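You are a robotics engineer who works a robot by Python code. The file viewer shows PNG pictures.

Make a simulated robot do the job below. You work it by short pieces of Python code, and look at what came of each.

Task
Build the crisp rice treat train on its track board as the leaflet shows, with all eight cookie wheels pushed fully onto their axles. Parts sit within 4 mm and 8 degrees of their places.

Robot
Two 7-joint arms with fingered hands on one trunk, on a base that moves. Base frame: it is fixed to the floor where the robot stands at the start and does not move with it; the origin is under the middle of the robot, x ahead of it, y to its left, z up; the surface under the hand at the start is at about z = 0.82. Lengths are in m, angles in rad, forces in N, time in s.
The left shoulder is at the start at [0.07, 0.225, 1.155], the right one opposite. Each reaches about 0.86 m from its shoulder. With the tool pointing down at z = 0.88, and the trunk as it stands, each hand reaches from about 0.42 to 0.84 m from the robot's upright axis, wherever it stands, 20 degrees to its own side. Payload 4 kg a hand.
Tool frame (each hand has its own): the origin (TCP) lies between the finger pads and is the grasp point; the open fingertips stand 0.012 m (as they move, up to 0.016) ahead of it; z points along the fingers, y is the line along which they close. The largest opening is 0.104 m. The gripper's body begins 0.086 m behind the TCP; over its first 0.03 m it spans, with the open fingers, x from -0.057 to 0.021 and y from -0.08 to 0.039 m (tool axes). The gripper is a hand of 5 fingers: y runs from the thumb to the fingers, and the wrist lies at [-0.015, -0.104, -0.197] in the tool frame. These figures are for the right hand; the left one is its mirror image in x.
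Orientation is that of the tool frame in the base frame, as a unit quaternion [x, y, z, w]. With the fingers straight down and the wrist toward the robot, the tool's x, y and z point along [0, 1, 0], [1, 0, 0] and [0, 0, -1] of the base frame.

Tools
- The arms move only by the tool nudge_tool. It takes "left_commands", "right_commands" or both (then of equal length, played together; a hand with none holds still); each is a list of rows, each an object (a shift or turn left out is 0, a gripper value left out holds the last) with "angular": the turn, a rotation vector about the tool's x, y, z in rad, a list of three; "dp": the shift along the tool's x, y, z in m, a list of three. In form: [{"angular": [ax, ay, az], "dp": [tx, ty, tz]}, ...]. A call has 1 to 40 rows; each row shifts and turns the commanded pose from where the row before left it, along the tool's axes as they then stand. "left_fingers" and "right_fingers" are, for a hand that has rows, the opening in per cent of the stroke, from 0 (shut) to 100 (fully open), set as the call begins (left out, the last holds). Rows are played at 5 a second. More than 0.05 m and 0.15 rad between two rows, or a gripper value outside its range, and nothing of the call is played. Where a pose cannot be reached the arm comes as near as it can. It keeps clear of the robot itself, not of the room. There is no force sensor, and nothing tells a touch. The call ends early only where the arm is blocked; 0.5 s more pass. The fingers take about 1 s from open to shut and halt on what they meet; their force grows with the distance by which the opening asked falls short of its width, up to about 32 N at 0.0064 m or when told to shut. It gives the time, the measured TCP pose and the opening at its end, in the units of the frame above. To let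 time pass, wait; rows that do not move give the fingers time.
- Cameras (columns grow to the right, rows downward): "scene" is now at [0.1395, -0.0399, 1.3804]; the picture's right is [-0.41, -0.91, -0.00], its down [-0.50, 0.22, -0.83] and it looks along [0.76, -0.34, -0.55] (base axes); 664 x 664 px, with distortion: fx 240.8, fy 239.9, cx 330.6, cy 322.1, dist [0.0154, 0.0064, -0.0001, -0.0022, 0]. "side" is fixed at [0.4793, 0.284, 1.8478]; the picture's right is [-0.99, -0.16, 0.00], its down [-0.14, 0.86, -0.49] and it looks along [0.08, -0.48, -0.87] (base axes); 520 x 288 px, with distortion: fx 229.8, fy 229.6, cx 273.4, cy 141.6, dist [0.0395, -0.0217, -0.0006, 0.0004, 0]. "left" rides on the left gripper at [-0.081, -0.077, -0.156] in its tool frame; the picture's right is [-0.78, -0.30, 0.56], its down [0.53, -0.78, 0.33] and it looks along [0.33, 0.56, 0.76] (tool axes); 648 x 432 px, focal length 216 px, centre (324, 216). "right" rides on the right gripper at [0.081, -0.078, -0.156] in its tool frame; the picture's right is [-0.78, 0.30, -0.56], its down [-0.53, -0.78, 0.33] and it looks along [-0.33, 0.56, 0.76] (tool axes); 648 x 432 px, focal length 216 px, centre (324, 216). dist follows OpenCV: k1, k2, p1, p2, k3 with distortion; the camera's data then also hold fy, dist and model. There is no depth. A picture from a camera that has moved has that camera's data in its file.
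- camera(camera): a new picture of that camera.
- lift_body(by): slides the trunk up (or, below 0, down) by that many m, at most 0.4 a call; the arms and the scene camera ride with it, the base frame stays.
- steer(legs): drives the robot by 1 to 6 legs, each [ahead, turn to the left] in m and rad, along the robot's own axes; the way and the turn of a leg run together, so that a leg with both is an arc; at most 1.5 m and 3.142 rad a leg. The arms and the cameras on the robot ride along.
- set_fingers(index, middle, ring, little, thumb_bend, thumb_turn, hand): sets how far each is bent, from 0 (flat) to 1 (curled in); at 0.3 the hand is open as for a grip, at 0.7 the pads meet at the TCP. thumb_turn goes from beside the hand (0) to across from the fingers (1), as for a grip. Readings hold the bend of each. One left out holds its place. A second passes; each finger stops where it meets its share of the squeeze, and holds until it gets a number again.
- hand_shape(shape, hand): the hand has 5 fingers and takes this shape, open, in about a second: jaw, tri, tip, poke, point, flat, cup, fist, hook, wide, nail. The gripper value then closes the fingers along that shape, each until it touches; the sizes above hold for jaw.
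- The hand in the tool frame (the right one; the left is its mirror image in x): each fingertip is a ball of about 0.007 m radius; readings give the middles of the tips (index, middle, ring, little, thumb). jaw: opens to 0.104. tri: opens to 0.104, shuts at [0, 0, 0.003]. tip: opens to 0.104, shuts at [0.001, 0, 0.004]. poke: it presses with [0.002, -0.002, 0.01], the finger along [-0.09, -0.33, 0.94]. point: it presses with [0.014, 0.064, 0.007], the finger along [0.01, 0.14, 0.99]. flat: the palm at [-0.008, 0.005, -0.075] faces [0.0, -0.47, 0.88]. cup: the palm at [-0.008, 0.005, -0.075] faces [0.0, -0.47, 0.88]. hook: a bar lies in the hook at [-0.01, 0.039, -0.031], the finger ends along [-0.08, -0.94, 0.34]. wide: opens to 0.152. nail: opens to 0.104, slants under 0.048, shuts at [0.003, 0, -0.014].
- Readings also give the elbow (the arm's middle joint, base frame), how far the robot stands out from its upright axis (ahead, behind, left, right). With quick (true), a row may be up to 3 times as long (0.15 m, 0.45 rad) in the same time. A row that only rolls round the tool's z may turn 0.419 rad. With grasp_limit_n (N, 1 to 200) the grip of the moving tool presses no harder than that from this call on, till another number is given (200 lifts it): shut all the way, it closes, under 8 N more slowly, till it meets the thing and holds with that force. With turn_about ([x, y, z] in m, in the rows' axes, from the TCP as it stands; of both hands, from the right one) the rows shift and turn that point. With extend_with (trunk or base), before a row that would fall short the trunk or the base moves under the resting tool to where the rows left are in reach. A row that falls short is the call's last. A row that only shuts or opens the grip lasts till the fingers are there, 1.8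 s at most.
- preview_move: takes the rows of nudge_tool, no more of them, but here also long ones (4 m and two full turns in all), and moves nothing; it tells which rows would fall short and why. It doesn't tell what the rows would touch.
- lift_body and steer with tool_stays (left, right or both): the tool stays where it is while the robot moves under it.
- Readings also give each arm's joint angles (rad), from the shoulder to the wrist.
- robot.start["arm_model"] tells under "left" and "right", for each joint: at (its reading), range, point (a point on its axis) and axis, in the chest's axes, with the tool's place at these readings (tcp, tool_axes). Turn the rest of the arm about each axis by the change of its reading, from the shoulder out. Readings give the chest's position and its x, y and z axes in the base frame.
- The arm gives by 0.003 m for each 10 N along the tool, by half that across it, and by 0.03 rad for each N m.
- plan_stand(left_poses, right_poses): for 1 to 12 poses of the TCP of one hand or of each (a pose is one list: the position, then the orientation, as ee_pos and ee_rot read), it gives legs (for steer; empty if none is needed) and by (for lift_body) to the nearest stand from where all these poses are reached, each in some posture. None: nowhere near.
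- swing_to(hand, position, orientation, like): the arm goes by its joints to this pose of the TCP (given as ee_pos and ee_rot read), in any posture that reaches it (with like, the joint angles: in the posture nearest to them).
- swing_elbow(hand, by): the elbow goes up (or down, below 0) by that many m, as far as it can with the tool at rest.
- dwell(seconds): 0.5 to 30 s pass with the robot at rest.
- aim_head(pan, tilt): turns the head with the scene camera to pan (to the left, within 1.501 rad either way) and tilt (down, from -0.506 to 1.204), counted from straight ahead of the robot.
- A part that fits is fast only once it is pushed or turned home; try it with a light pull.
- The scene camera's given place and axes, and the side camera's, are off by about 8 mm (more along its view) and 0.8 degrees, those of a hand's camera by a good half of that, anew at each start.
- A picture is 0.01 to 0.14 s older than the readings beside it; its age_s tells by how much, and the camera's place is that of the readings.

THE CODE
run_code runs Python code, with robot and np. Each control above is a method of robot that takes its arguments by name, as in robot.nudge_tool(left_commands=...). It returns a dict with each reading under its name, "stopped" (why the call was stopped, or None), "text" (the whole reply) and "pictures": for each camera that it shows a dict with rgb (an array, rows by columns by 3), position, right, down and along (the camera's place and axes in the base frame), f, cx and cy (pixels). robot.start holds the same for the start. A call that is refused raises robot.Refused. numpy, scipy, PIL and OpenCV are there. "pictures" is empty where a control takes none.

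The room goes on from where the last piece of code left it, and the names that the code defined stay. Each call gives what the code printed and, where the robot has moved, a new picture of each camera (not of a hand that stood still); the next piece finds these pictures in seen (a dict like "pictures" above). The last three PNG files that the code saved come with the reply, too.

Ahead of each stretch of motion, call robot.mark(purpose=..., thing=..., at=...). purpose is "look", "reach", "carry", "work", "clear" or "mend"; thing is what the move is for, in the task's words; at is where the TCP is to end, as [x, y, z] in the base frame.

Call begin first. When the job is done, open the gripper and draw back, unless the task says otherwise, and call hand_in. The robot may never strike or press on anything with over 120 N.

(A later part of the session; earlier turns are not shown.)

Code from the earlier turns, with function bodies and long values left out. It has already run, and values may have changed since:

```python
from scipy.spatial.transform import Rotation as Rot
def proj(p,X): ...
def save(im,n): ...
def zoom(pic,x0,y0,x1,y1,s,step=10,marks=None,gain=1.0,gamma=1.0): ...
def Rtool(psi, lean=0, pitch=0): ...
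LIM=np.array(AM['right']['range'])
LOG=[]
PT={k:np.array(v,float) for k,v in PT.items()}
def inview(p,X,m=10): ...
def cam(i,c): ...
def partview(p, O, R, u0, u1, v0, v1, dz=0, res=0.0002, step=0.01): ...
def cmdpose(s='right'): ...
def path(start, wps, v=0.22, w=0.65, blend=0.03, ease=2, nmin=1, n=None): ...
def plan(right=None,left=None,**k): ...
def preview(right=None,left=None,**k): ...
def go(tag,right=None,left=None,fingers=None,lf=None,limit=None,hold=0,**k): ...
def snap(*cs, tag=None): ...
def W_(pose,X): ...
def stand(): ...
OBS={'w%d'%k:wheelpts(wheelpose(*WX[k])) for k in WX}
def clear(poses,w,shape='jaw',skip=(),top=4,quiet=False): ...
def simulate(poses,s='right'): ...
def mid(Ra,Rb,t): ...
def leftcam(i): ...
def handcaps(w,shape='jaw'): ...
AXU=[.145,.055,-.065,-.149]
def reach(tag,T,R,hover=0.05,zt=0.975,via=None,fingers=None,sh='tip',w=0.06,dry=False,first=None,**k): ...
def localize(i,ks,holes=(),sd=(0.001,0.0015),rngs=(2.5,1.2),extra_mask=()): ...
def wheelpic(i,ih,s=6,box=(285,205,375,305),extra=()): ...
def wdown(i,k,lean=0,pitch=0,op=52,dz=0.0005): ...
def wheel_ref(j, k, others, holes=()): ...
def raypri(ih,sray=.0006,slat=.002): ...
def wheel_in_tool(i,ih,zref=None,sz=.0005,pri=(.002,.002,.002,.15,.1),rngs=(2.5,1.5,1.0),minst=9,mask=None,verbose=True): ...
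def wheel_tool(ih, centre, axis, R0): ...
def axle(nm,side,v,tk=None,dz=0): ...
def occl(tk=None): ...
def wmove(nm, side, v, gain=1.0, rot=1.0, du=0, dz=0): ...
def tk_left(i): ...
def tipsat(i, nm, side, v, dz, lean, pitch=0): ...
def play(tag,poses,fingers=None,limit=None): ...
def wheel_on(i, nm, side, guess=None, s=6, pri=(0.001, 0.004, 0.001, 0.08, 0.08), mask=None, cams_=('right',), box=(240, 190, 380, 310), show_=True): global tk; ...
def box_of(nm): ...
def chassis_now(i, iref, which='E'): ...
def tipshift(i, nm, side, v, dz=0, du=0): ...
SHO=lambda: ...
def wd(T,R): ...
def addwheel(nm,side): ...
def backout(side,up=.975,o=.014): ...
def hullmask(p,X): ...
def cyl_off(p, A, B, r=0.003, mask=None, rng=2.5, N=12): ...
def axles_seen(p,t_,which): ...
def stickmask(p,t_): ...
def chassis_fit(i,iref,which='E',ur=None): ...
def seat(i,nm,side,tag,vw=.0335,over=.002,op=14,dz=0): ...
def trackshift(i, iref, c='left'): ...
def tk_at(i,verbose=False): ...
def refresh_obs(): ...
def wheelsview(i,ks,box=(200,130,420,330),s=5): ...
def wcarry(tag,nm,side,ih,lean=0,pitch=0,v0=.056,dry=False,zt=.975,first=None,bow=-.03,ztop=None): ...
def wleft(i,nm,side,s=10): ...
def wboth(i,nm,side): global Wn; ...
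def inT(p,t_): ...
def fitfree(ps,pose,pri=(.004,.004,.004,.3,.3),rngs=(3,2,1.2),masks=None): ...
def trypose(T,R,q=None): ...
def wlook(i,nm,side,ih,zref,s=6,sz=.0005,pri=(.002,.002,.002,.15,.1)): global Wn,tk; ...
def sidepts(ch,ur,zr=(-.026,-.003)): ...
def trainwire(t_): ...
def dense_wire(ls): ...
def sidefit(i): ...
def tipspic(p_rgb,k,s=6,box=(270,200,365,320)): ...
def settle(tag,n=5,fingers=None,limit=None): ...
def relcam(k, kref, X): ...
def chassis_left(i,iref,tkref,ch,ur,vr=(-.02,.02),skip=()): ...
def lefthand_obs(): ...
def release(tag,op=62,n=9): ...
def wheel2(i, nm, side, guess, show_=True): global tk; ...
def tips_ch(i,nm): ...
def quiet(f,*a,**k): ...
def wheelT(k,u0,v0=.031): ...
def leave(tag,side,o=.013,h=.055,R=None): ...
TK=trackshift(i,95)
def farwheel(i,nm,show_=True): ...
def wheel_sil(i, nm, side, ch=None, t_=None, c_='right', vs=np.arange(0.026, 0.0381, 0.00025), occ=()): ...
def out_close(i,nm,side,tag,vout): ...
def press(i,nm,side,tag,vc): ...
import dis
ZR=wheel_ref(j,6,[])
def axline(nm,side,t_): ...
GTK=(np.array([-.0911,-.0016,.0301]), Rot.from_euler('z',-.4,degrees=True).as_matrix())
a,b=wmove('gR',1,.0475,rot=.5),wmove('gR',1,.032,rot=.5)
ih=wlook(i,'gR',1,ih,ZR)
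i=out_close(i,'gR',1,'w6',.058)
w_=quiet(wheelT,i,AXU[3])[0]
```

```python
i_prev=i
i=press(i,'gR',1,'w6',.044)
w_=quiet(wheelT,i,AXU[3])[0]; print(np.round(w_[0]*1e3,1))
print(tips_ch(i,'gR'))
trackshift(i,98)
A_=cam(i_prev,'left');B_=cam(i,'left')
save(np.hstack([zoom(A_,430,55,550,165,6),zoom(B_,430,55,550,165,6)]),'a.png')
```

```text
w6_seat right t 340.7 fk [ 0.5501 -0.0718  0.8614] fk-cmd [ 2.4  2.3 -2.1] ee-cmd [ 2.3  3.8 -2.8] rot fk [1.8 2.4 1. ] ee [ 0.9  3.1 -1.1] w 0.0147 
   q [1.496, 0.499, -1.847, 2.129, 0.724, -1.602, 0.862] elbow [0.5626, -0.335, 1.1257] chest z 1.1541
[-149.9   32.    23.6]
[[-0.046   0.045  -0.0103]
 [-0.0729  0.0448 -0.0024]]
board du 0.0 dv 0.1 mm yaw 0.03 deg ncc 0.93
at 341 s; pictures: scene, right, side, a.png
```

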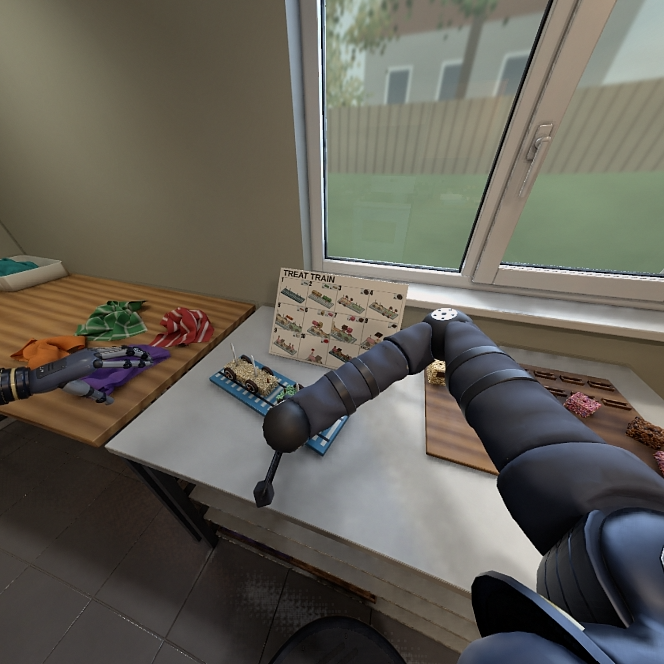

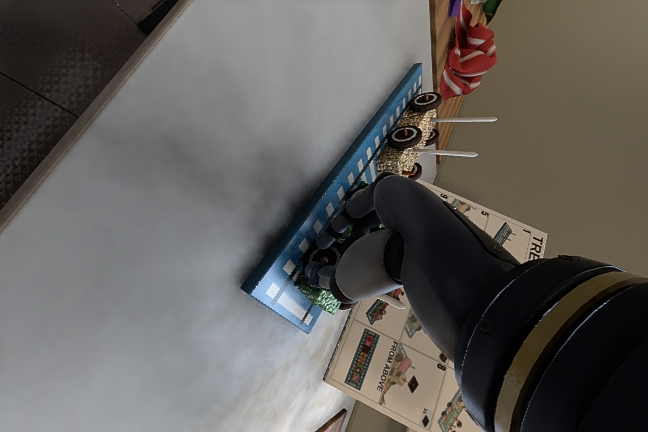

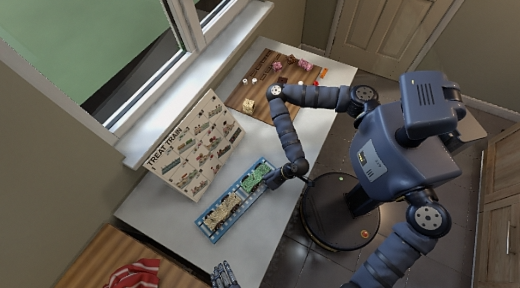

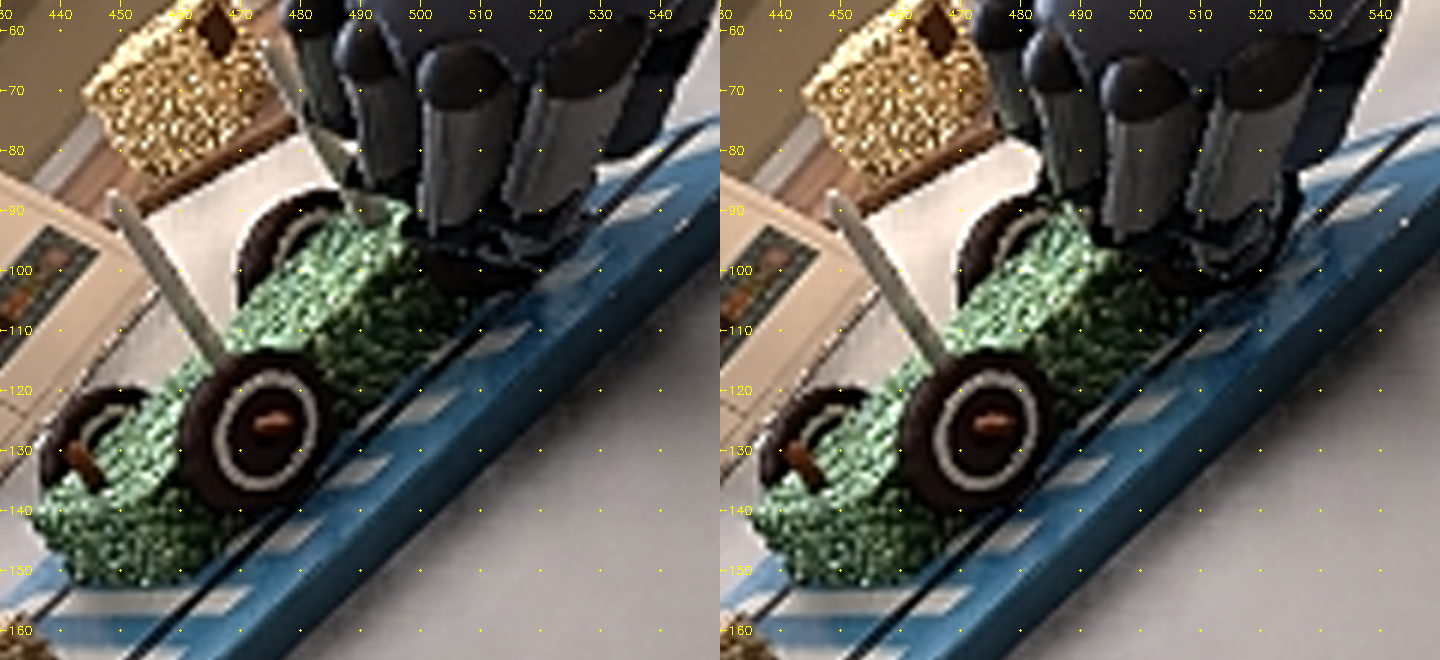

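```python
i_prev=i
c,Rc=cmdpose()
d=TK[1]@np.array([0,-.0042,0])
r=go('w6_seat2',right=[(c+d,Rc)],v=.007,ease=0)
i=snap('right','left')
w_=quiet(wheelT,i,AXU[3])[0]; print(np.round(w_[0]*1e3,1))
print(tips_ch(i,'gR'))
trackshift(i,98)
A_=cam(i_prev,'right');B_=cam(i,'right')
save(np.hstack([zoom(A_,280,215,360,325,7,gamma=.6),zoom(B_,280,215,360,325,7,gamma=.6)]),'a.png')
```

```text
w6_seat2 right t 341.7 fk [ 0.5532 -0.0748  0.8614] fk-cmd [ 2.4  1.4 -2.1] ee-cmd [ 2.2  3.4 -1.3] rot fk [ 0.8  4.2 -0. ] ee [ 1.4  5.  -1.7] w 0.0148 
   q [1.497, 0.513, -1.847, 2.129, 0.724, -1.593, 0.852] elbow [0.5621, -0.3421, 1.1222] chest z 1.1541
[-150.    28.7   23.8]
[[-0.0468  0.0408 -0.0103]
 [-0.0745  0.0425 -0.0032]]
board du 0.0 dv -0.0 mm yaw 0.03 deg ncc 0.93
at 342 s; pictures: scene, right, side, a.png
```

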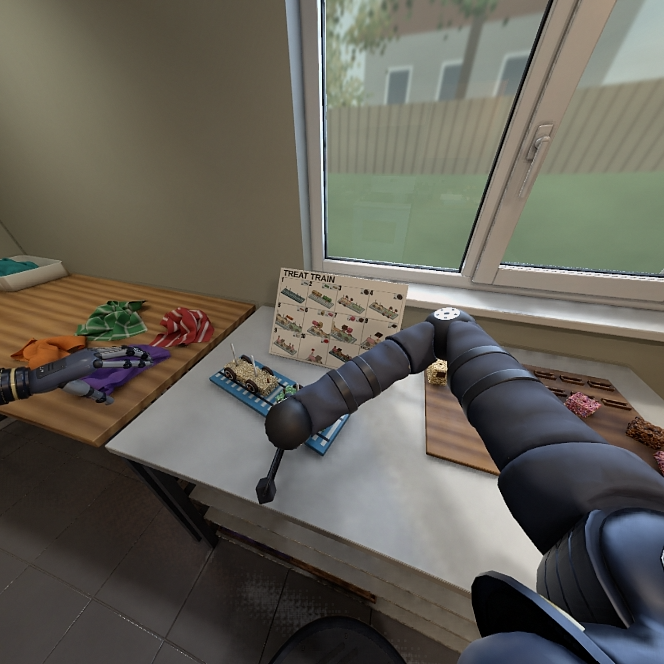

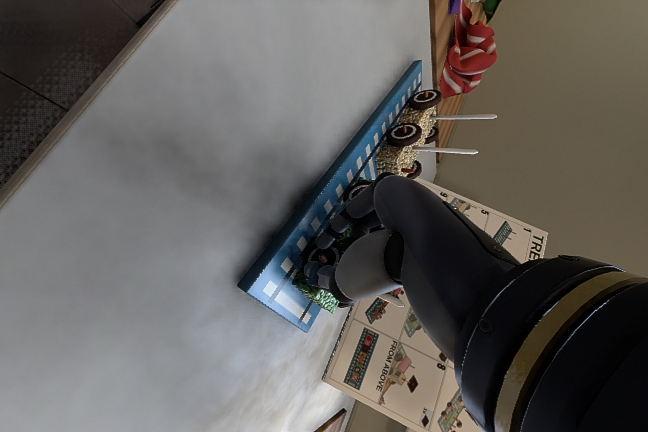

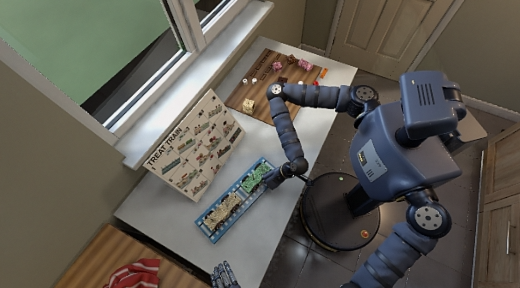

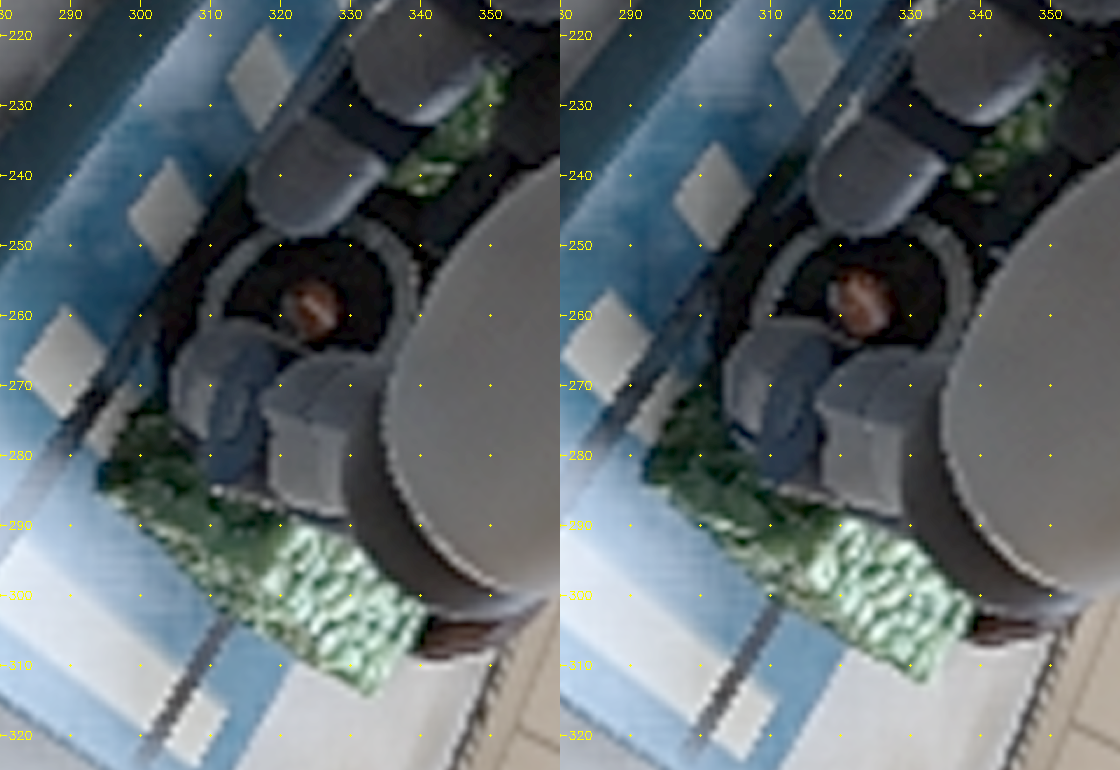

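```python
i=leave('w6_leave',1)
print(i)
trackshift(i,98)
for u in AXU[2:]:
    w_=quiet(wheelT,i,u)[0]; print(np.round(w_[0]*1e3,1))
addwheel('gR',1)
G_=chassis_left(i,124,TK,GTK,(-.02,.05))
```

```text
w6_leave right t 344.5 fk [ 0.5409 -0.0641  0.9173] fk-cmd [ 3.6  1.9 -1.2] ee-cmd [ 4.7  1.6 -1.9] rot fk [2.2 2.9 0.5] ee [ 0.9  3.1 -1.2] w 0.0129 
   q [1.597, 0.483, -1.754, 2.175, 0.876, -1.679, 0.845] elbow [0.5636, -0.3307, 1.1551] chest z 1.153
148
board du 0.2 dv 0.4 mm yaw 0.05 deg ncc 0.95
[-66.5  30.7  23.5]
[-150.3   29.3   23.8]
148 ncc 0.32 chassis [-0.0916 -0.0017  0.0301] ypr [-0.37  0.    0.  ]
at 345 s; pictures: scene, right, side
```

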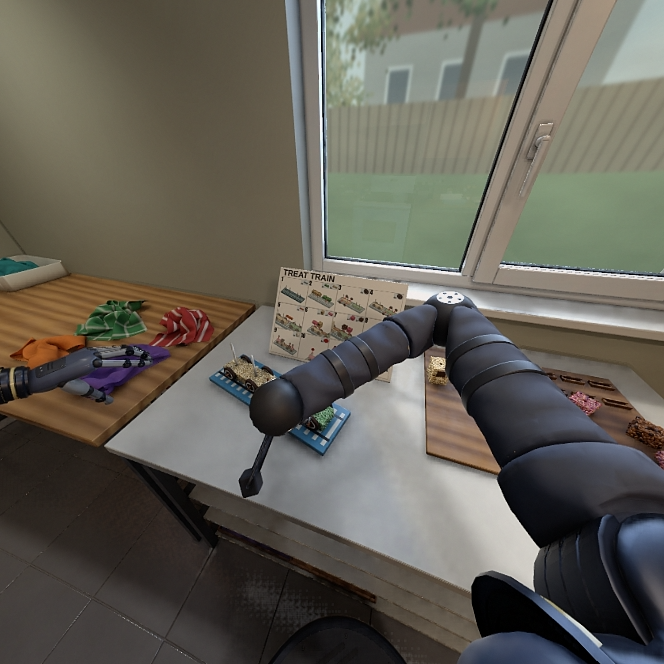

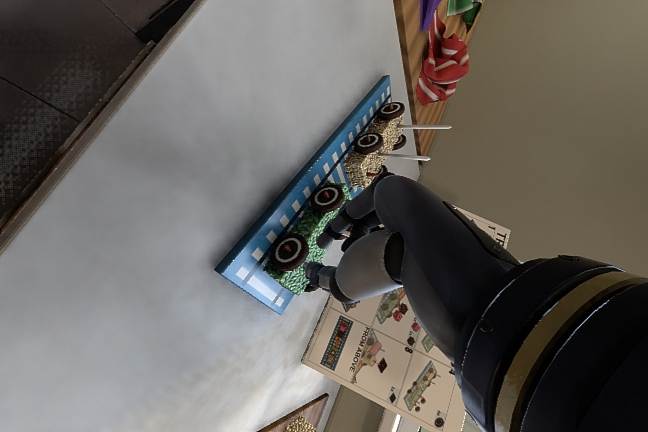

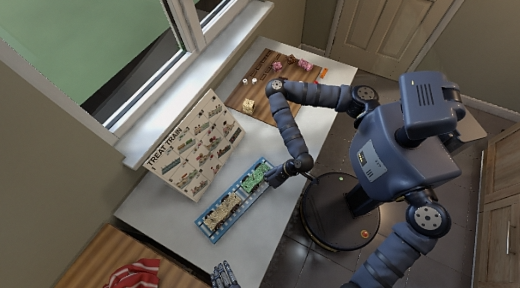

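```python
print(np.round(LIM,2) if not isinstance(LIM,dict) else LIM)
print({k:np.round(v,4) for k,v in PT.items()})
print(stand())
def q4(R): return Rot.from_matrix(R).as_quat().tolist()
Tp=np.array([.342,-.8035,.835]); Rp=Rtool(-17.5)
Tq=W_(TK,np.array([[-.01,0,.045]]))[0]; Rq=Rtool(56.6-90)
print(robot.plan_stand(right_poses=[Tp.tolist()+q4(Rp)]))
print(robot.plan_stand(right_poses=[Tp.tolist()+q4(Rp),Tq.tolist()+q4(Rq)]))
rng=np.random.default_rng(0)
L=np.array(LIM['right'] if isinstance(LIM,dict) else LIM)
for lean in (0,15,30):
    out=[]
    for t in range(25):
        q0=rng.uniform(L[:,0],L[:,1]) if L.shape[1]==2 else rng.uniform(L[0],L[1])
        q,e,m,el=trypose(Tp,Rtool(-17.5,lean),q0)
        if e<1e-3: out.append((m,q,el))
    out.sort(key=lambda a:-a[0])
    print('lean',lean,len(out))
    for m,q,el in out[:6]: print('  ',round(m,2),np.round(q,2),np.round(el,2))
```

```text
[[-1.15  2.97]
 [-0.4   2.57]
 [-2.57  2.57]
 [ 0.03  2.51]
 [-2.86  2.86]
 [-2.01  2.01]
 [-3.    3.  ]]
{'gh1': array([ 0.3115, -0.6471,  0.8477]), 'gh2': array([ 0.2936, -0.7024,  0.8475]), 'eh1': array([ 0.5701, -0.5594,  0.8601]), 'eh2': array([ 0.6469, -0.588 ,  0.8603]), 'cp1': array([ 0.3496, -0.7748,  0.8258]), 'cp2': array([ 0.3312, -0.8321,  0.8259]), 'red': array([ 0.3789, -0.7058,  0.8315]), 'roof': array([ 0.583 , -0.6865,  0.8387]), 'm1': array([ 0.7967, -0.6382,  0.8557]), 'm2': array([ 0.7419, -0.6508,  0.8556]), 'm3': array([ 0.4717, -0.6721,  0.8556]), 'cab': array([ 0.7314, -0.451 ,  0.8904]), 'cNL': array([ 0.5076, -0.3486,  0.8275]), 'cFL': array([ 0.8888, -0.4693,  0.8274]), 'cNR': array([ 0.3539, -0.8419,  0.8275]), 'tNR': array([ 0.1331, -0.882 ,  0.8176]), 'lBR': array([ 0.7228, -0.3108,  0.82  ]), 'FR': array([ 0.6108, -0.1831,  0.8324]), 'NR': array([ 0.5029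, -0.1125,  0.8337]), 'FL': array([0.8408, 0.167 , 0.8334]), 'NL': array([0.7325, 0.2364, 0.8316]), 'b0': array([0.7537, 0.1522, 0.8341]), 'b1': array([0.7091, 0.0844, 0.8341]), 'b2': array([ 0.6221, -0.0479,  0.8341]), 'b3': array([ 0.5905, -0.096 ,  0.8341]), 't0': array([0.7537, 0.1522, 0.9532]), 't1': array([0.7091, 0.0844, 0.9445]), 't2': array([ 0.6221, -0.0479,  0.9313]), 't3': array([ 0.5905, -0.096 ,  0.9314]), 'lBL': array([0.8584, 0.0837, 0.8224]), 'lTR': array([ 0.8632, -0.361 ,  1.0825]), 'lTL': array([0.997 , 0.0354, 1.0846]), 'gaFn': array([ 0.2762, -0.61  ,  0.8426]), 'gaRn': array([ 0.2511, -0.6903,  0.8428]), 'gaFf': array([ 0.3608, -0.6365,  0.8425]), 'gaRf': array([ 0.3348, -0.7163,  0.8427]), 'gpeg': array([ 0.326 , -0.5994,  0.8659]), 'eaRl': array([ 0.674 , -0.5514,  0.8554]), 'eaRr': array([ 0.6433, -0.6337,  0.8549]), 'eaFl': array([ 0.5906, -0.5197,  0.8555]), 'eaFr': array([ 0.5593, -0.6021,  0.8544]), 'epeg': array([ 0.6915, -0.6047,  0.8769])}
[np.float64(0.0797), np.float64(-0.1487), np.float64(23.691385405993756), 1.153]
{'stopped': None, 'text': 'legs: []\nby: 0.0', 'legs': [], 'by': 0.0, 'pictures': {}}
{'stopped': None, 'text': 'legs: []\nby: 0.0', 'legs': [], 'by': 0.0, 'pictures': {}}
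lean 0 16
   0.64 [2.27 1.28 1.5  1.6  1.92 1.37 0.82] [ 0.13 -0.55  0.05]
   0.64 [-0.46  1.89 -1.9   1.6  -1.33 -1.24 -2.36] [ 0.1  -0.54  0.08]
   0.62 [2.22 1.28 1.53 1.6  1.93 1.38 0.82] [ 0.13 -0.55  0.05]
   0.61 [2.17 1.28 1.57 1.6  1.95 1.4  0.83] [ 0.13 -0.55  0.04]
   0.61 [ 2.16  1.28  1.57  1.6  -1.19 -1.4  -2.31] [ 0.13 -0.55  0.04]
   0.6 [ 2.15  1.28  1.58  1.6  -1.19 -1.4  -2.31] [ 0.13 -0.55  0.04]
lean 15 15
   0.71 [2.22 1.17 1.6  1.8  2.14 1.24 0.5 ] [ 0.16 -0.54  0.07]
   0.71 [2.25 1.17 1.58 1.8  2.14 1.23 0.49] [ 0.16 -0.54  0.07]
   0.7 [2.27 1.17 1.57 1.8  2.13 1.22 0.49] [ 0.15 -0.54  0.07]
   0.65 [2.32 1.17 1.54 1.8  2.12 1.2  0.47] [ 0.15 -0.54  0.08]
   0.56 [-0.31  2.01 -1.89  1.8   2.01  1.01  0.36] [ 0.1  -0.53  0.12]
   0.56 [-0.59  0.26  1.73  1.8  -2.28  1.42  2.4 ] [-0.11 -0.33 -0.26]
lean 30 19
   0.56 [-0.47  0.17  1.69  1.95  0.61 -1.31 -0.86] [-0.08 -0.3  -0.29]
   0.56 [-0.45  0.17  1.71  1.95  0.6  -1.33 -0.88] [-0.07 -0.3  -0.29]
   0.56 [-0.46  0.17  1.7   1.95  0.6  -1.32 -0.87] [-0.08 -0.3  -0.29]
   0.56 [-0.49  0.17  1.69  1.95  0.62 -1.3  -0.84] [-0.08 -0.3  -0.28]
   0.56 [-0.49  0.17  1.68  1.95  0.62 -1.3  -0.84] [-0.08 -0.3  -0.28]
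   0.56 [-0.5   0.17  1.68  1.95  0.62 -1.3  -0.84] [-0.09 -0.3  -0.28]
at 345 s; pictures: scene, side
```

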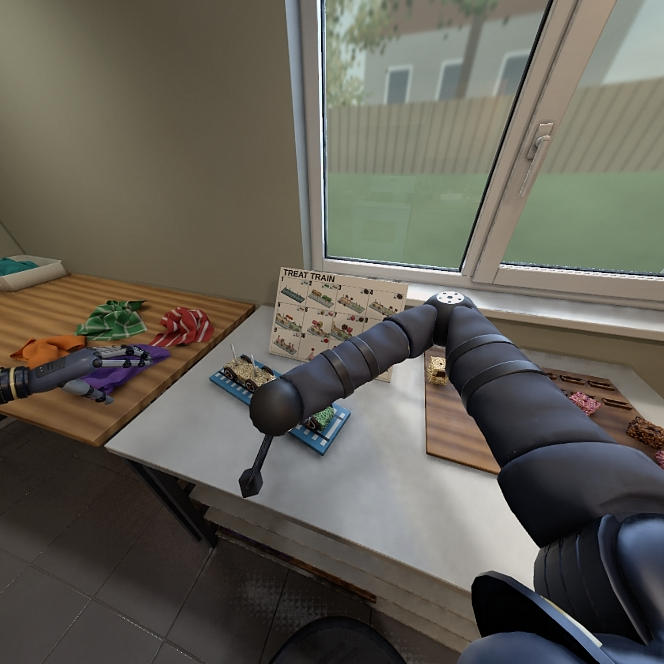

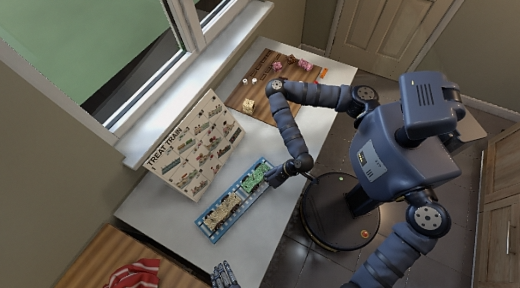

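```python
dis.dis(reach)
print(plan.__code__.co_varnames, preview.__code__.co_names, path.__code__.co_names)
```

```text
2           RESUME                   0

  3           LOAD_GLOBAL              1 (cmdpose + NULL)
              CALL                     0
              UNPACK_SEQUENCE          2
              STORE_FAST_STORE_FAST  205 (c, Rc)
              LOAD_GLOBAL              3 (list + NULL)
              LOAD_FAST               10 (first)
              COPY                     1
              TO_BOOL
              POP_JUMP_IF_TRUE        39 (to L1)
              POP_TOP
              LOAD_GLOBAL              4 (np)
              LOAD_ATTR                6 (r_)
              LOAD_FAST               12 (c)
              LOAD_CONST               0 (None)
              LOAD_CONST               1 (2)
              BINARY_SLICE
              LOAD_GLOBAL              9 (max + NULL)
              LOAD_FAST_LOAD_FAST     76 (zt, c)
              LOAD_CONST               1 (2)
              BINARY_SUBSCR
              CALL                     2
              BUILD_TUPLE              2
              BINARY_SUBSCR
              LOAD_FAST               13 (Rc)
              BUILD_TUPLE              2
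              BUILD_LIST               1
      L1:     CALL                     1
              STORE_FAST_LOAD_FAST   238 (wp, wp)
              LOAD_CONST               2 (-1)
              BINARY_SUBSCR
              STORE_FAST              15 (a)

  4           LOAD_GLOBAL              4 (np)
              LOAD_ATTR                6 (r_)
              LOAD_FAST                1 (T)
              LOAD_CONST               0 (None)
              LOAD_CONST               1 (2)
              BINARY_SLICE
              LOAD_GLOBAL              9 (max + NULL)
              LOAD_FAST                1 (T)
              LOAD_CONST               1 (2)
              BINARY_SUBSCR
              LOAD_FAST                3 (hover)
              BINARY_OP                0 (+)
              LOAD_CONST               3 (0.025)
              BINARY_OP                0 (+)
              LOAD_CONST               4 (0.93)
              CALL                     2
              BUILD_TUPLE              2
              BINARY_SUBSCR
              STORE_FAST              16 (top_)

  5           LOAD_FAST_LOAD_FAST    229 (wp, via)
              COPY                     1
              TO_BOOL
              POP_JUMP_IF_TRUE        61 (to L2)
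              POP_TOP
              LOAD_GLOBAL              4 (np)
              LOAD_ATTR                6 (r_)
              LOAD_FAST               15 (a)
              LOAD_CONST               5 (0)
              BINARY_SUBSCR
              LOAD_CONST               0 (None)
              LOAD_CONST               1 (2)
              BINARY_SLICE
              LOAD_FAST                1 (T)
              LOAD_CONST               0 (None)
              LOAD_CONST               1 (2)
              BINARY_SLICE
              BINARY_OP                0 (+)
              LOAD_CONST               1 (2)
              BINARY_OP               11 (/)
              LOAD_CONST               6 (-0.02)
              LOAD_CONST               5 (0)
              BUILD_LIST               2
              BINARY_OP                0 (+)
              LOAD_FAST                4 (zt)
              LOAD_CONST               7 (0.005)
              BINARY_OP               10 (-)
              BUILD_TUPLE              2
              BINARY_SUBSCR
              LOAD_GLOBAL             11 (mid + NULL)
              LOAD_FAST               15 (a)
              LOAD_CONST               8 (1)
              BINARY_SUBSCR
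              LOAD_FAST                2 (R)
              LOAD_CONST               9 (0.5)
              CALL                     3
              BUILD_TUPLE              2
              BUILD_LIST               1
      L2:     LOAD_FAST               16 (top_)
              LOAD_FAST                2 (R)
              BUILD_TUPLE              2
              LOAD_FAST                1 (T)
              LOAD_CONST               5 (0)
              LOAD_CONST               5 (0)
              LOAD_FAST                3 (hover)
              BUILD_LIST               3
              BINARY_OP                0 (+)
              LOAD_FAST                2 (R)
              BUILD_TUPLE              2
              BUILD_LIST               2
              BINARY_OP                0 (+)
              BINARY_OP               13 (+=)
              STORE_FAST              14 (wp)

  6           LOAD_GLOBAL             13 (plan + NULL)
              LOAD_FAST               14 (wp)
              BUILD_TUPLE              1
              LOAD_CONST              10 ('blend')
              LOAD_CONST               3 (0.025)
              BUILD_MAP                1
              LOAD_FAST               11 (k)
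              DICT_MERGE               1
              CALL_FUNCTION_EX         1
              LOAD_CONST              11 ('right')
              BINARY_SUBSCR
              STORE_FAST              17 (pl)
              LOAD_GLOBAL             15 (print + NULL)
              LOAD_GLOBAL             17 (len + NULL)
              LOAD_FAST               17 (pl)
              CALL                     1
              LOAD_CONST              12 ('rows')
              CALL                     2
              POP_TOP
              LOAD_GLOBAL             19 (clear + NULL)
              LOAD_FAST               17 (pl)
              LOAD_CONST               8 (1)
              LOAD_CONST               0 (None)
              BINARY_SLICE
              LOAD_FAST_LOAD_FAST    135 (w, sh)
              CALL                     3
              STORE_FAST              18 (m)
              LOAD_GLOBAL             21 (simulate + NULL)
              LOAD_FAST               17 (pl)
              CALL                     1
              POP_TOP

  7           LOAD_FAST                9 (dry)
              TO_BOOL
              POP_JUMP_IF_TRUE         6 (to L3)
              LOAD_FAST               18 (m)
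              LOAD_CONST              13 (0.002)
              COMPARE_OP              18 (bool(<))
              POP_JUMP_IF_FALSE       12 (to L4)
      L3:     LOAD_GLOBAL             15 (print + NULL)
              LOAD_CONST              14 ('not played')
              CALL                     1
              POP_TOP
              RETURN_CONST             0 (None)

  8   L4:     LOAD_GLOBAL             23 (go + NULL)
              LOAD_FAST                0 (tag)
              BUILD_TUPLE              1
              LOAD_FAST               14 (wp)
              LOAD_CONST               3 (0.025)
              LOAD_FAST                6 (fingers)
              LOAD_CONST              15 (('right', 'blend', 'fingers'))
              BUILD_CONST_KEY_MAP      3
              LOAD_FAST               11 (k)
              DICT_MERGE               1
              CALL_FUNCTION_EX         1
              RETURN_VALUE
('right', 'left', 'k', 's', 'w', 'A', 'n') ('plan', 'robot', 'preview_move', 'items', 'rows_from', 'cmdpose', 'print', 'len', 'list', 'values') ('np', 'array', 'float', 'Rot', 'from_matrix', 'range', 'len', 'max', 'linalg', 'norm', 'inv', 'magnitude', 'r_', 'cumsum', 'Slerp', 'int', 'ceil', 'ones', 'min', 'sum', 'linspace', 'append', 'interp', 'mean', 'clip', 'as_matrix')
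at 345 s; pictures: none, as the robot has not moved
```

```python
c,Rc=cmdpose()
def cpath(lean,psi=-17.5,T=None,back=False):
    T=np.array([.3404,-.8035,.828]) if T is None else T
    R=Rtool(psi,lean)
    wp=[(np.r_[c[:2]+[.005,-.02],.975],Rc),(np.array([.66,-.36,.985]),mid(Rc,R,.45)),(np.array([.52,-.66,.975]),mid(Rc,R,.8)),(np.r_[T[:2],.93],R),(T+[0,0,.04],R),(T,R)]
    return wp
for lean in (0,15,30):
    wp=cpath(lean); print('lean',lean)
    pl=plan(wp,blend=.025)['right']; simulate(pl)
    preview(wp,blend=.025)
# stored views of the coupling
cc=np.array([.3404,-.8035,.825]); L_=[]
for k in range(len(LOG)):
    for c_ in ('right',):
        try: p=cam(k,c_)
        except Exception: continue
        if inview(p,cc,20): L_.append((np.linalg.norm(p['position']-cc),k,np.round(proj(p,cc)),np.round(p['position'],3)))
L_.sort(key=lambda a:a[0])
for a in L_[:15]: print(a)
```

```text
lean 0
ik err 0.0992 margin 0.00 [ 1.34  2.57 -2.1   1.59  2.48 -0.41 -0.98] elbow z 1.20
26 rows: right hand would fall short: row 25, 26 (row 25: joint 1, 2 at its end (1 is at the shoulder); short by 0.024 m and 0.0 rad; another posture of the arm reaches the last pose; with extend_with the robot looks for a place from which the rows are in reach)
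right fingertips at the last pose, as now bent (base frame): [[0.356, -0.806, 0.823], [0.336, -0.808, 0.874], [0.329, -0.823, 0.882], [0.324, -0.834, 0.889], [0.328, -0.797, 0.824]]
lean 15
ik err 0.0732 margin 0.00 [ 1.01  2.48 -2.19  1.79  1.84  0.1  -0.26] elbow z 1.28
26 rows: right hand would fall short: row 19, 20, 21, 22, 23 (row 19: joint 2 at its end (1 is at the shoulder); short by 0.021 m and 0.017 rad; another posture of the arm reaches the last pose; with extend_with the robot looks for a place from which the rows are in reach)
right fingertips at the last pose, as now bent (base frame): [[0.356, -0.807, 0.822], [0.341, -0.796, 0.874], [0.333, -0.809, 0.886], [0.33, -0.817, 0.895], [0.329, -0.798, 0.823]]
lean 30
ik err 0.0595 margin 0.00 [ 0.99  2.44 -2.2   1.95 -0.34 -0.43  1.79] elbow z 1.28
26 rows: right hand would fall short: row 19, 20, 21, 22 (row 19: joint 2 at its end (1 is at the shoulder); short by 0.007 m and 0.0 rad; another posture of the arm reaches the last pose; with extend_with the robot looks for a place from which the rows are in reach)
right fingertips at the last pose, as now bent (base frame): [[0.356, -0.808, 0.823], [0.344, -0.785, 0.871], [0.338, -0.794, 0.887], [0.335, -0.8, 0.898], [0.328, -0.799, 0.824]]
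(np.float64(0.3086550857814279), 9, array([[407., 250.]]), array([ 0.256, -0.562,  0.997]))
(np.float64(0.30908006428641005), 8, array([[407., 250.]]), array([ 0.256, -0.562,  0.998]))
(np.float64(0.34407869659954865), 7, array([[376., 261.]]), array([ 0.258, -0.56 ,  1.054]))
(np.float64(0.34488026295575824), 5, array([[376., 261.]]), array([ 0.258, -0.559,  1.054]))
(np.float64(0.40478464076388515), 10, array([[342., 267.]]), array([ 0.257, -0.561,  1.138]))
(np.float64(0.48473383544471976), 3, array([[327., 270.]]), array([ 0.243, -0.538,  1.219]))
(np.float64(0.6251970372174338), 0, array([[401., 361.]]), array([ 0.274, -0.322,  1.219]))
(np.float64(0.6326766266248804), 2, array([[188.,  57.]]), array([-0.079, -0.54 ,  1.218]))
(np.float64(0.7567802096809784), 1, array([[231.,  33.]]), array([-0.158, -0.392,  1.219]))
(np.float64(0.9086552564945516), 14, array([[557., 356.]]), array([0.589, 0.05 , 1.012]))
(np.float64(0.9094759489964359), 15, array([[556., 355.]]), array([0.589, 0.051, 1.013]))
(np.float64(0.9286896413722057), 13, array([[521., 351.]]), array([0.588, 0.05 , 1.094]))
(np.float64(0.9368757983931033), 12, array([[512., 350.]]), array([0.589, 0.049, 1.124]))
(np.float64(1.029658398594464), 27, array([[623., 356.]]), array([0.658, 0.157, 1.019]))
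(np.float64(1.0302658743664774), 26, array([[622., 356.]]), array([0.658, 0.157, 1.019]))
at 345 s; pictures: scene, side
```

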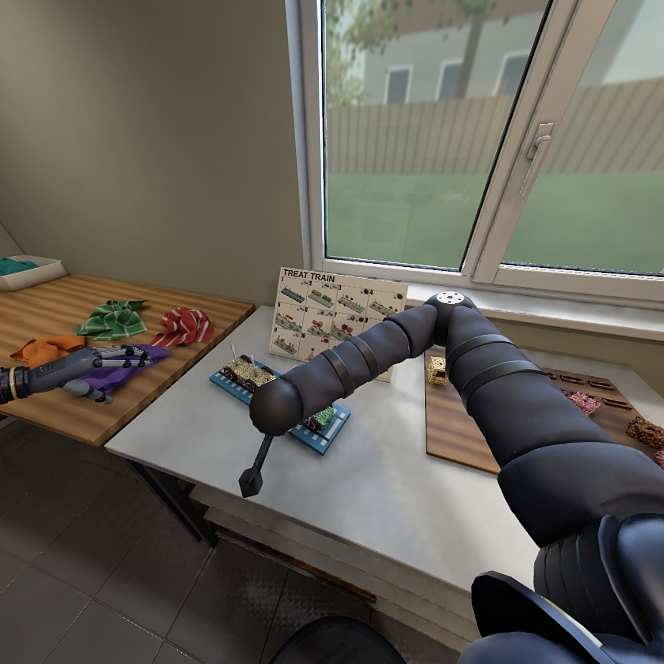

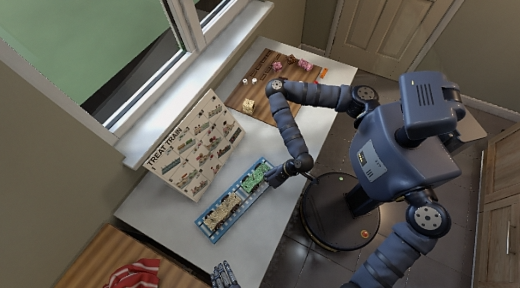

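```python
cc=(PT['cp1']+PT['cp2'])/2
hd=np.degrees(np.arctan2(*(PT['cp1']-PT['cp2'])[[1,0]])); print(hd,np.linalg.norm(PT['cp1']-PT['cp2']))
Rk=Rot.from_euler('z',hd,degrees=True).as_matrix()
ims=[]
for k,c_ in ((9,'right'),(7,'right'),(0,'scene'),(3,'scene')):
    try:
        p=cam(k,c_); print(k,c_,np.round(proj(p,cc)),np.round(p['position'],3))
        ims.append(partview(p,cc,Rk,-.07,.07,-.05,.04,res=.0002))
    except Exception as e: print(k,e)
print([m.shape for m in ims])
save(np.vstack([np.hstack(ims[:2]),np.hstack(ims[2:4])]) if len(ims)>=4 else np.hstack(ims),'a.png')
save(zoom(cam(9,'right'),360,205,460,295,10),'b.png')
```

```text
72.25830731334612 0.06012549511834685
9 right [[408. 250.]] [ 0.256 -0.562  0.997]
7 right [[377. 260.]] [ 0.258 -0.56   1.054]
0 scene [[538. 384.]] [ 0.136 -0.037  1.383]
3 scene [[445. 386.]] [ 0.197 -0.225  1.383]
[(449, 700, 3), (449, 700, 3), (449, 700, 3), (449, 700, 3)]
at 345 s; pictures: a.png, b.png
```

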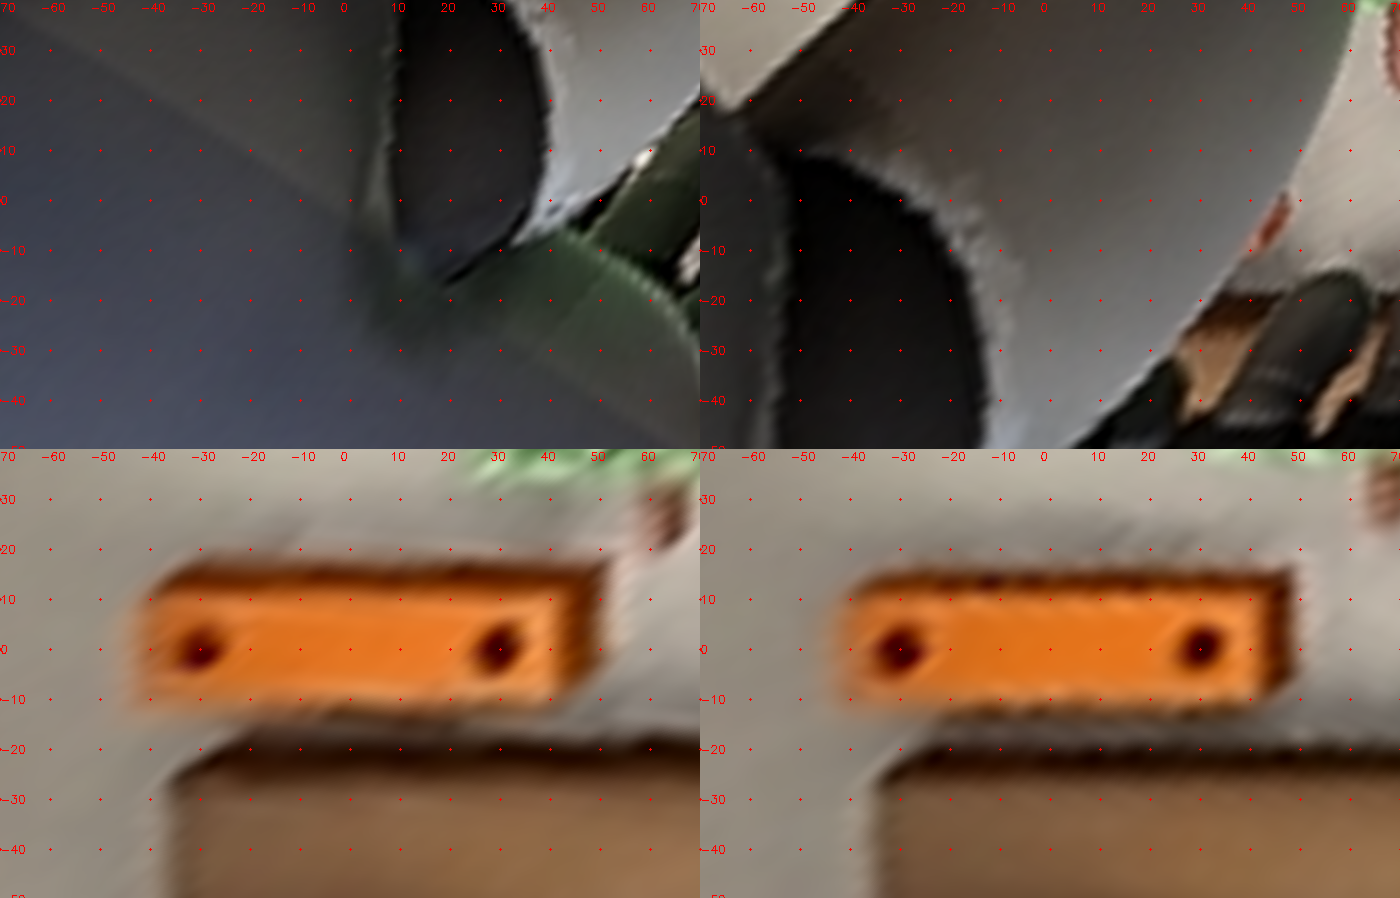

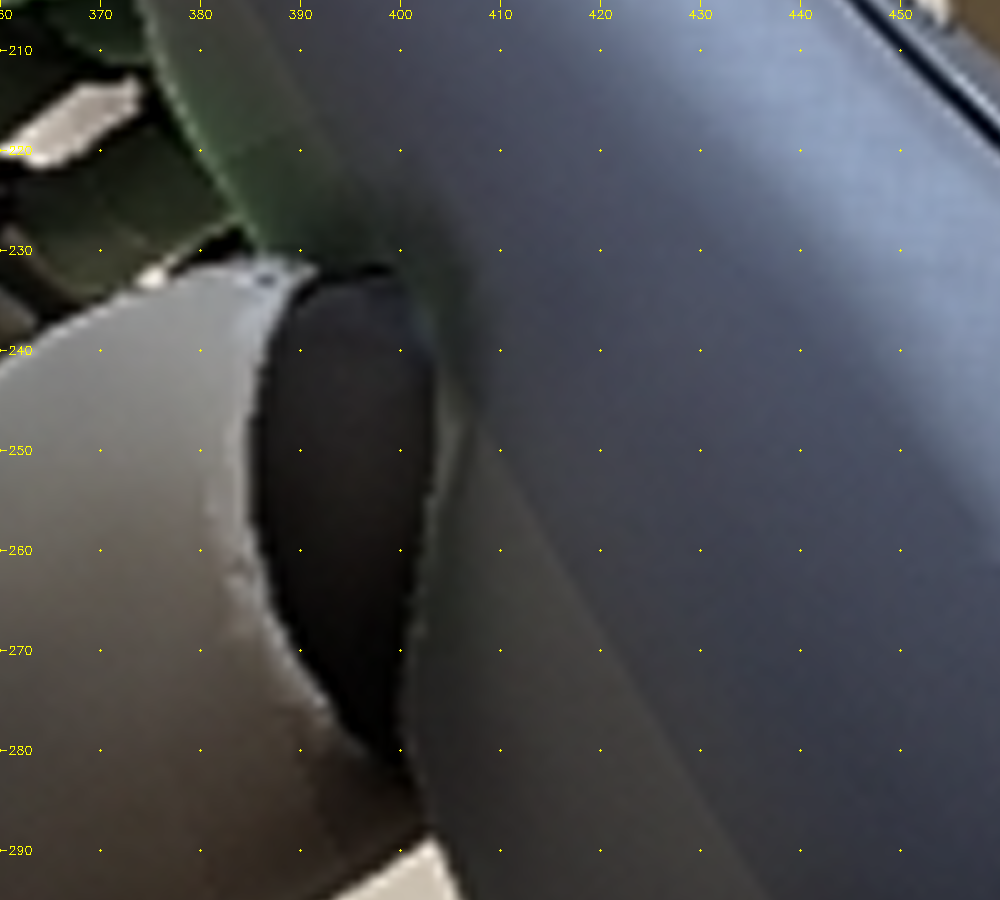

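```python
for sh in ('tri','tip'):
    print(sh)
    for n_,cp in enumerate(handcaps(.084,sh)): print('  ',n_,[np.round(x,3) for x in cp])
print(list(OBS.keys()))
Tq=W_(TK,np.array([[-.01,0,.0301+.007+.0035]]))[0]; Rq=Rtool(56.6)
for sh in ('tri','tip'):
  for w in (.084,.094,.104):
    print(sh,w,end=' '); clear([(Tq+[0,0,h],Rq) for h in (0,.02,.04,.06)],w,sh,top=6)
c,Rc=cmdpose()
for lean in (0,-15,15):
    R=Rtool(-107.7,lean); T=np.r_[cc[:2],.829]
    wp=[(np.r_[c[:2]+[.005,-.02],.975],Rc),(np.array([.66,-.36,.985]),Rtool(-5,15)),(np.array([.52,-.66,.975]),Rtool(-70,5)),(np.r_[T[:2],.93],R),(T+[0,0,.04],R),(T,R)]
    print('lean',lean); simulate(plan(wp,blend=.025)['right']); preview(wp,blend=.025)
```

```text
tri
   0 [array([ 0.01 ,  0.03 , -0.075]), array([ 0.009,  0.051, -0.033]), array([ 0.008,  0.053, -0.009]), array([-0.009,  0.03 , -0.075]), array([-0.009,  0.051, -0.033]), array([-0.009,  0.053, -0.009]), array([-0.028,  0.028, -0.075]), array([-0.027,  0.018, -0.034]), array([-0.027, -0.004, -0.04 ]), array([-0.046,  0.028, -0.075]), array([-0.041,  0.018, -0.042]), array([-0.041, -0.004, -0.048]), array([ 0.   , -0.03 , -0.085]), array([ 0.   , -0.04 , -0.055]), array([ 0.   , -0.054, -0.022]), array([ 0.008,  0.026, -0.079]), array([-0.004, -0.04 , -0.115]), array([-0.018,  0.026, -0.079]), array([-0.017, -0.04 , -0.115]), array([-0.044,  0.026, -0.079]), array([-0.03 , -0.04 , -0.115]), array([-0.015, -0.07 , -0.152]), array([ 0.085, -0.084, -0.165])]
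   1 [array([ 0.009,  0.051, -0.033]), array([ 0.008,  0.053, -0.009]), array([0.008, 0.048, 0.005]), array([-0.009,  0.051, -0.033]), array([-0.009,  0.053, -0.009]), array([-0.009,  0.048,  0.005]), array([-0.027,  0.018, -0.034]), array([-0.027, -0.004, -0.04 ]), array([-0.027, -0.007, -0.06 ]), array([-0.041,  0.018, -0.042]), array([-0.041, -0.004, -0.048]), array([-0.041, -0.007, -0.068]), array([ 0.   , -0.037, -0.058]), array([ 0.   , -0.054, -0.022]), array([ 0.   , -0.048,  0.004]), array([ 0.008, -0.04 , -0.115]), array([-0.015, -0.07 , -0.152]), array([-0.018, -0.04 , -0.115]), array([-0.015, -0.07 , -0.152]), array([-0.044, -0.04 , -0.115]), array([-0.015, -0.07 , -0.152]), array([-0.015, -0.104, -0.197]), array([ 0.09 , -0.095, -0.18 ])]
   2 [np.float64(0.01), np.float64(0.008), np.float64(0.008), np.float64(0.01), np.float64(0.008), np.float64(0.008), np.float64(0.009), np.float64(0.008), np.float64(0.008), np.float64(0.009), np.float64(0.008), np.float64(0.008), np.float64(0.019), np.float64(0.01), np.float64(0.008), np.float64(0.014), np.float64(0.025), np.float64(0.014), np.float64(0.025), np.float64(0.014), np.float64(0.025), np.float64(0.045), np.float64(0.022)]
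tip
   0 [array([ 0.01 ,  0.03 , -0.075]), array([ 0.006,  0.051, -0.033]), array([ 0.002,  0.053, -0.009]), array([-0.009,  0.028, -0.075]), array([-0.011,  0.018, -0.034]), array([-0.011, -0.004, -0.04 ]), array([-0.028,  0.028, -0.075]), array([-0.027,  0.018, -0.034]), array([-0.027, -0.004, -0.04 ]), array([-0.046,  0.028, -0.075]), array([-0.041,  0.018, -0.042]), array([-0.041, -0.004, -0.048]), array([ 0.   , -0.03 , -0.085]), array([ 0.   , -0.04 , -0.055]), array([ 0.   , -0.054, -0.022]), array([ 0.008,  0.026, -0.079]), array([-0.004, -0.04 , -0.115]), array([-0.018,  0.026, -0.079]), array([-0.017, -0.04 , -0.115]), array([-0.044,  0.026, -0.079]), array([-0.03 , -0.04 , -0.115]), array([-0.015, -0.07 , -0.152]), array([ 0.085, -0.084, -0.165])]
   1 [array([ 0.006,  0.051, -0.033]), array([ 0.002,  0.053, -0.009]), array([0.002, 0.048, 0.005]), array([-0.011,  0.018, -0.034]), array([-0.011, -0.004, -0.04 ]), array([-0.011, -0.007, -0.06 ]), array([-0.027,  0.018, -0.034]), array([-0.027, -0.004, -0.04 ]), array([-0.027, -0.007, -0.06 ]), array([-0.041,  0.018, -0.042]), array([-0.041, -0.004, -0.048]), array([-0.041, -0.007, -0.068]), array([ 0.   , -0.037, -0.058]), array([ 0.   , -0.054, -0.022]), array([ 0.   , -0.048,  0.004]), array([ 0.008, -0.04 , -0.115]), array([-0.015, -0.07 , -0.152]), array([-0.018, -0.04 , -0.115]), array([-0.015, -0.07 , -0.152]), array([-0.044, -0.04 , -0.115]), array([-0.015, -0.07 , -0.152]), array([-0.015, -0.104, -0.197]), array([ 0.09 , -0.095, -0.18 ])]
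   2 [np.float64(0.01), np.float64(0.008), np.float64(0.008), np.float64(0.009), np.float64(0.008), np.float64(0.008), np.float64(0.009), np.float64(0.008), np.float64(0.008), np.float64(0.009), np.float64(0.008), np.float64(0.008), np.float64(0.019), np.float64(0.01), np.float64(0.008), np.float64(0.014), np.float64(0.025), np.float64(0.014), np.float64(0.025), np.float64(0.014), np.float64(0.025), np.float64(0.045), np.float64(0.022)]
['m1', 'm2', 'm3', 'cab', 'roof', 'engine', 'wagon', 's0', 's1', 's2', 's3', 'leaflet', 'pink', 'brown', 'boiler', 'on_eR-1', 'on_eF-1', 'table', 'board', 'on_eR1', 'lefthand', 'on_eF1', 'on_gF-1', 'on_gR-1', 'on_gF1', 'on_gR1']
tri 0.084 clear mm [('engine', -1.7, 2), ('wagon', -1.7, 14), ('on_eR1', 7.6, 2), ('on_eR-1', 10.4, 4), ('s2', 12.8, 13), ('on_gF-1', 14.7, 14)]
tri 0.094 clear mm [('wagon', -1.6, 14), ('engine', -1.5, 2), ('on_eR1', 7.4, 1), ('s2', 7.9, 13), ('on_eR-1', 9.7, 4), ('s1', 10.4, 1)]
tri 0.104 clear mm [('wagon', -1.4, 14), ('engine', -1.4, 2), ('s2', 2.9, 13), ('s1', 6.0, 1), ('on_eR1', 7.4, 1), ('on_eR-1', 9.6, 4)]
tip 0.084 clear mm [('engine', -1.9, 2), ('wagon', -1.7, 14), ('s2', 12.8, 13), ('on_eR1', 13.6, 1), ('s1', 13.8, 1), ('on_gF-1', 14.7, 14)]
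tip 0.094 clear mm [('engine', -1.8, 2), ('wagon', -1.6, 14), ('s2', 7.9, 13), ('s1', 8.8, 1), ('on_eR1', 13.2, 1), ('on_gF-1', 15.0, 14)]
tip 0.104 clear mm [('engine', -1.7, 2), ('wagon', -1.4, 14), ('s2', 2.9, 13), ('s1', 3.8, 1), ('on_eR1', 13.3, 1), ('on_gF-1', 15.1, 14)]
lean 0
ik err 0.0000 margin 0.04 [ 0.94  2.31 -1.97  1.87  0.98 -0.9   2.26] elbow z 1.27
30 rows: every row is in reach
right fingertips at the last pose, as now bent (base frame): [[0.338, -0.815, 0.824], [0.336, -0.795, 0.875], [0.321, -0.787, 0.883], [0.311, -0.783, 0.89], [0.347, -0.787, 0.825]]
lean -15
ik err 0.0288 margin 0.00 [ 1.19  2.49 -2.09  1.96  0.64 -0.85  2.45] elbow z 1.24
30 rows: every row is in reach
right fingertips at the last pose, as now bent (base frame): [[0.339, -0.815, 0.824], [0.325, -0.791, 0.871], [0.308, -0.783, 0.875], [0.297, -0.778, 0.878], [0.348, -0.787, 0.825]]
lean 15
ik err 0.0000 margin 0.17 [ 0.66  2.15 -1.81  1.73  1.31 -0.96  2.04] elbow z 1.28
30 rows: every row is in reach
right fingertips at the last pose, as now bent (base frame): [[0.337, -0.814, 0.824], [0.348, -0.799, 0.875], [0.335, -0.792, 0.887], [0.327, -0.788, 0.897], [0.346, -0.787, 0.825]]
at 345 s; pictures: scene, side
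```

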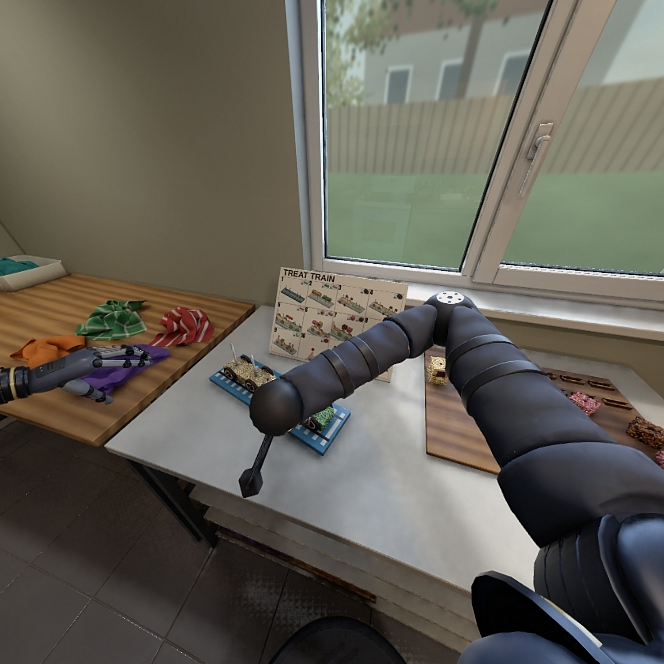

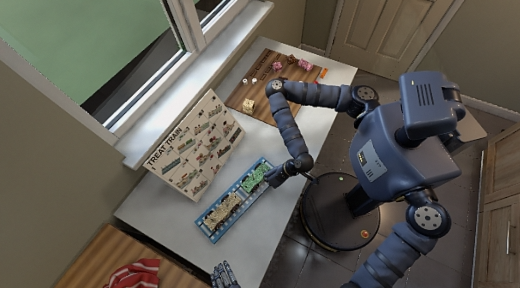

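```python
CPC=(PT['cp1']+PT['cp2'])/2; CP=(CPC.copy(),Rk.copy())
ZTAB=.818
Tg=np.r_[CPC[:2],ZTAB+.0115]; Rg_=Rtool(72.26-180)
c,Rc=cmdpose()
first=[(np.r_[c[:2]+[.004,-.012],.975],Rc)]
via=[(np.array([.64,-.35,.985]),Rtool(-5,15)),(np.array([.51,-.66,.97]),Rtool(-72,6))]
reach('cp_reach',Tg,Rg_,hover=.045,first=first,via=via,sh='tip',w=.02,dry=True)
wp=first+via+[(np.r_[Tg[:2],.93],Rg_),(Tg+[0,0,.045],Rg_)]
preview(wp,blend=.025)
```

```text
29 rows
clear mm [('s3', 37.7, 2), ('on_gR1', 64.4, 2), ('s2', 68.1, 2), ('boiler', 74.3, 2)]
ik err 0.0000 margin 0.04 [ 0.89  2.41 -1.84  1.92  1.08 -0.94  2.15] elbow z 1.30
not played
29 rows: every row is in reach
right fingertips at the last pose, as now bent (base frame): [[0.339, -0.815, 0.868], [0.336, -0.795, 0.919], [0.321, -0.787, 0.927], [0.311, -0.783, 0.934], [0.347, -0.787, 0.869]]
at 345 s; pictures: scene, side
```

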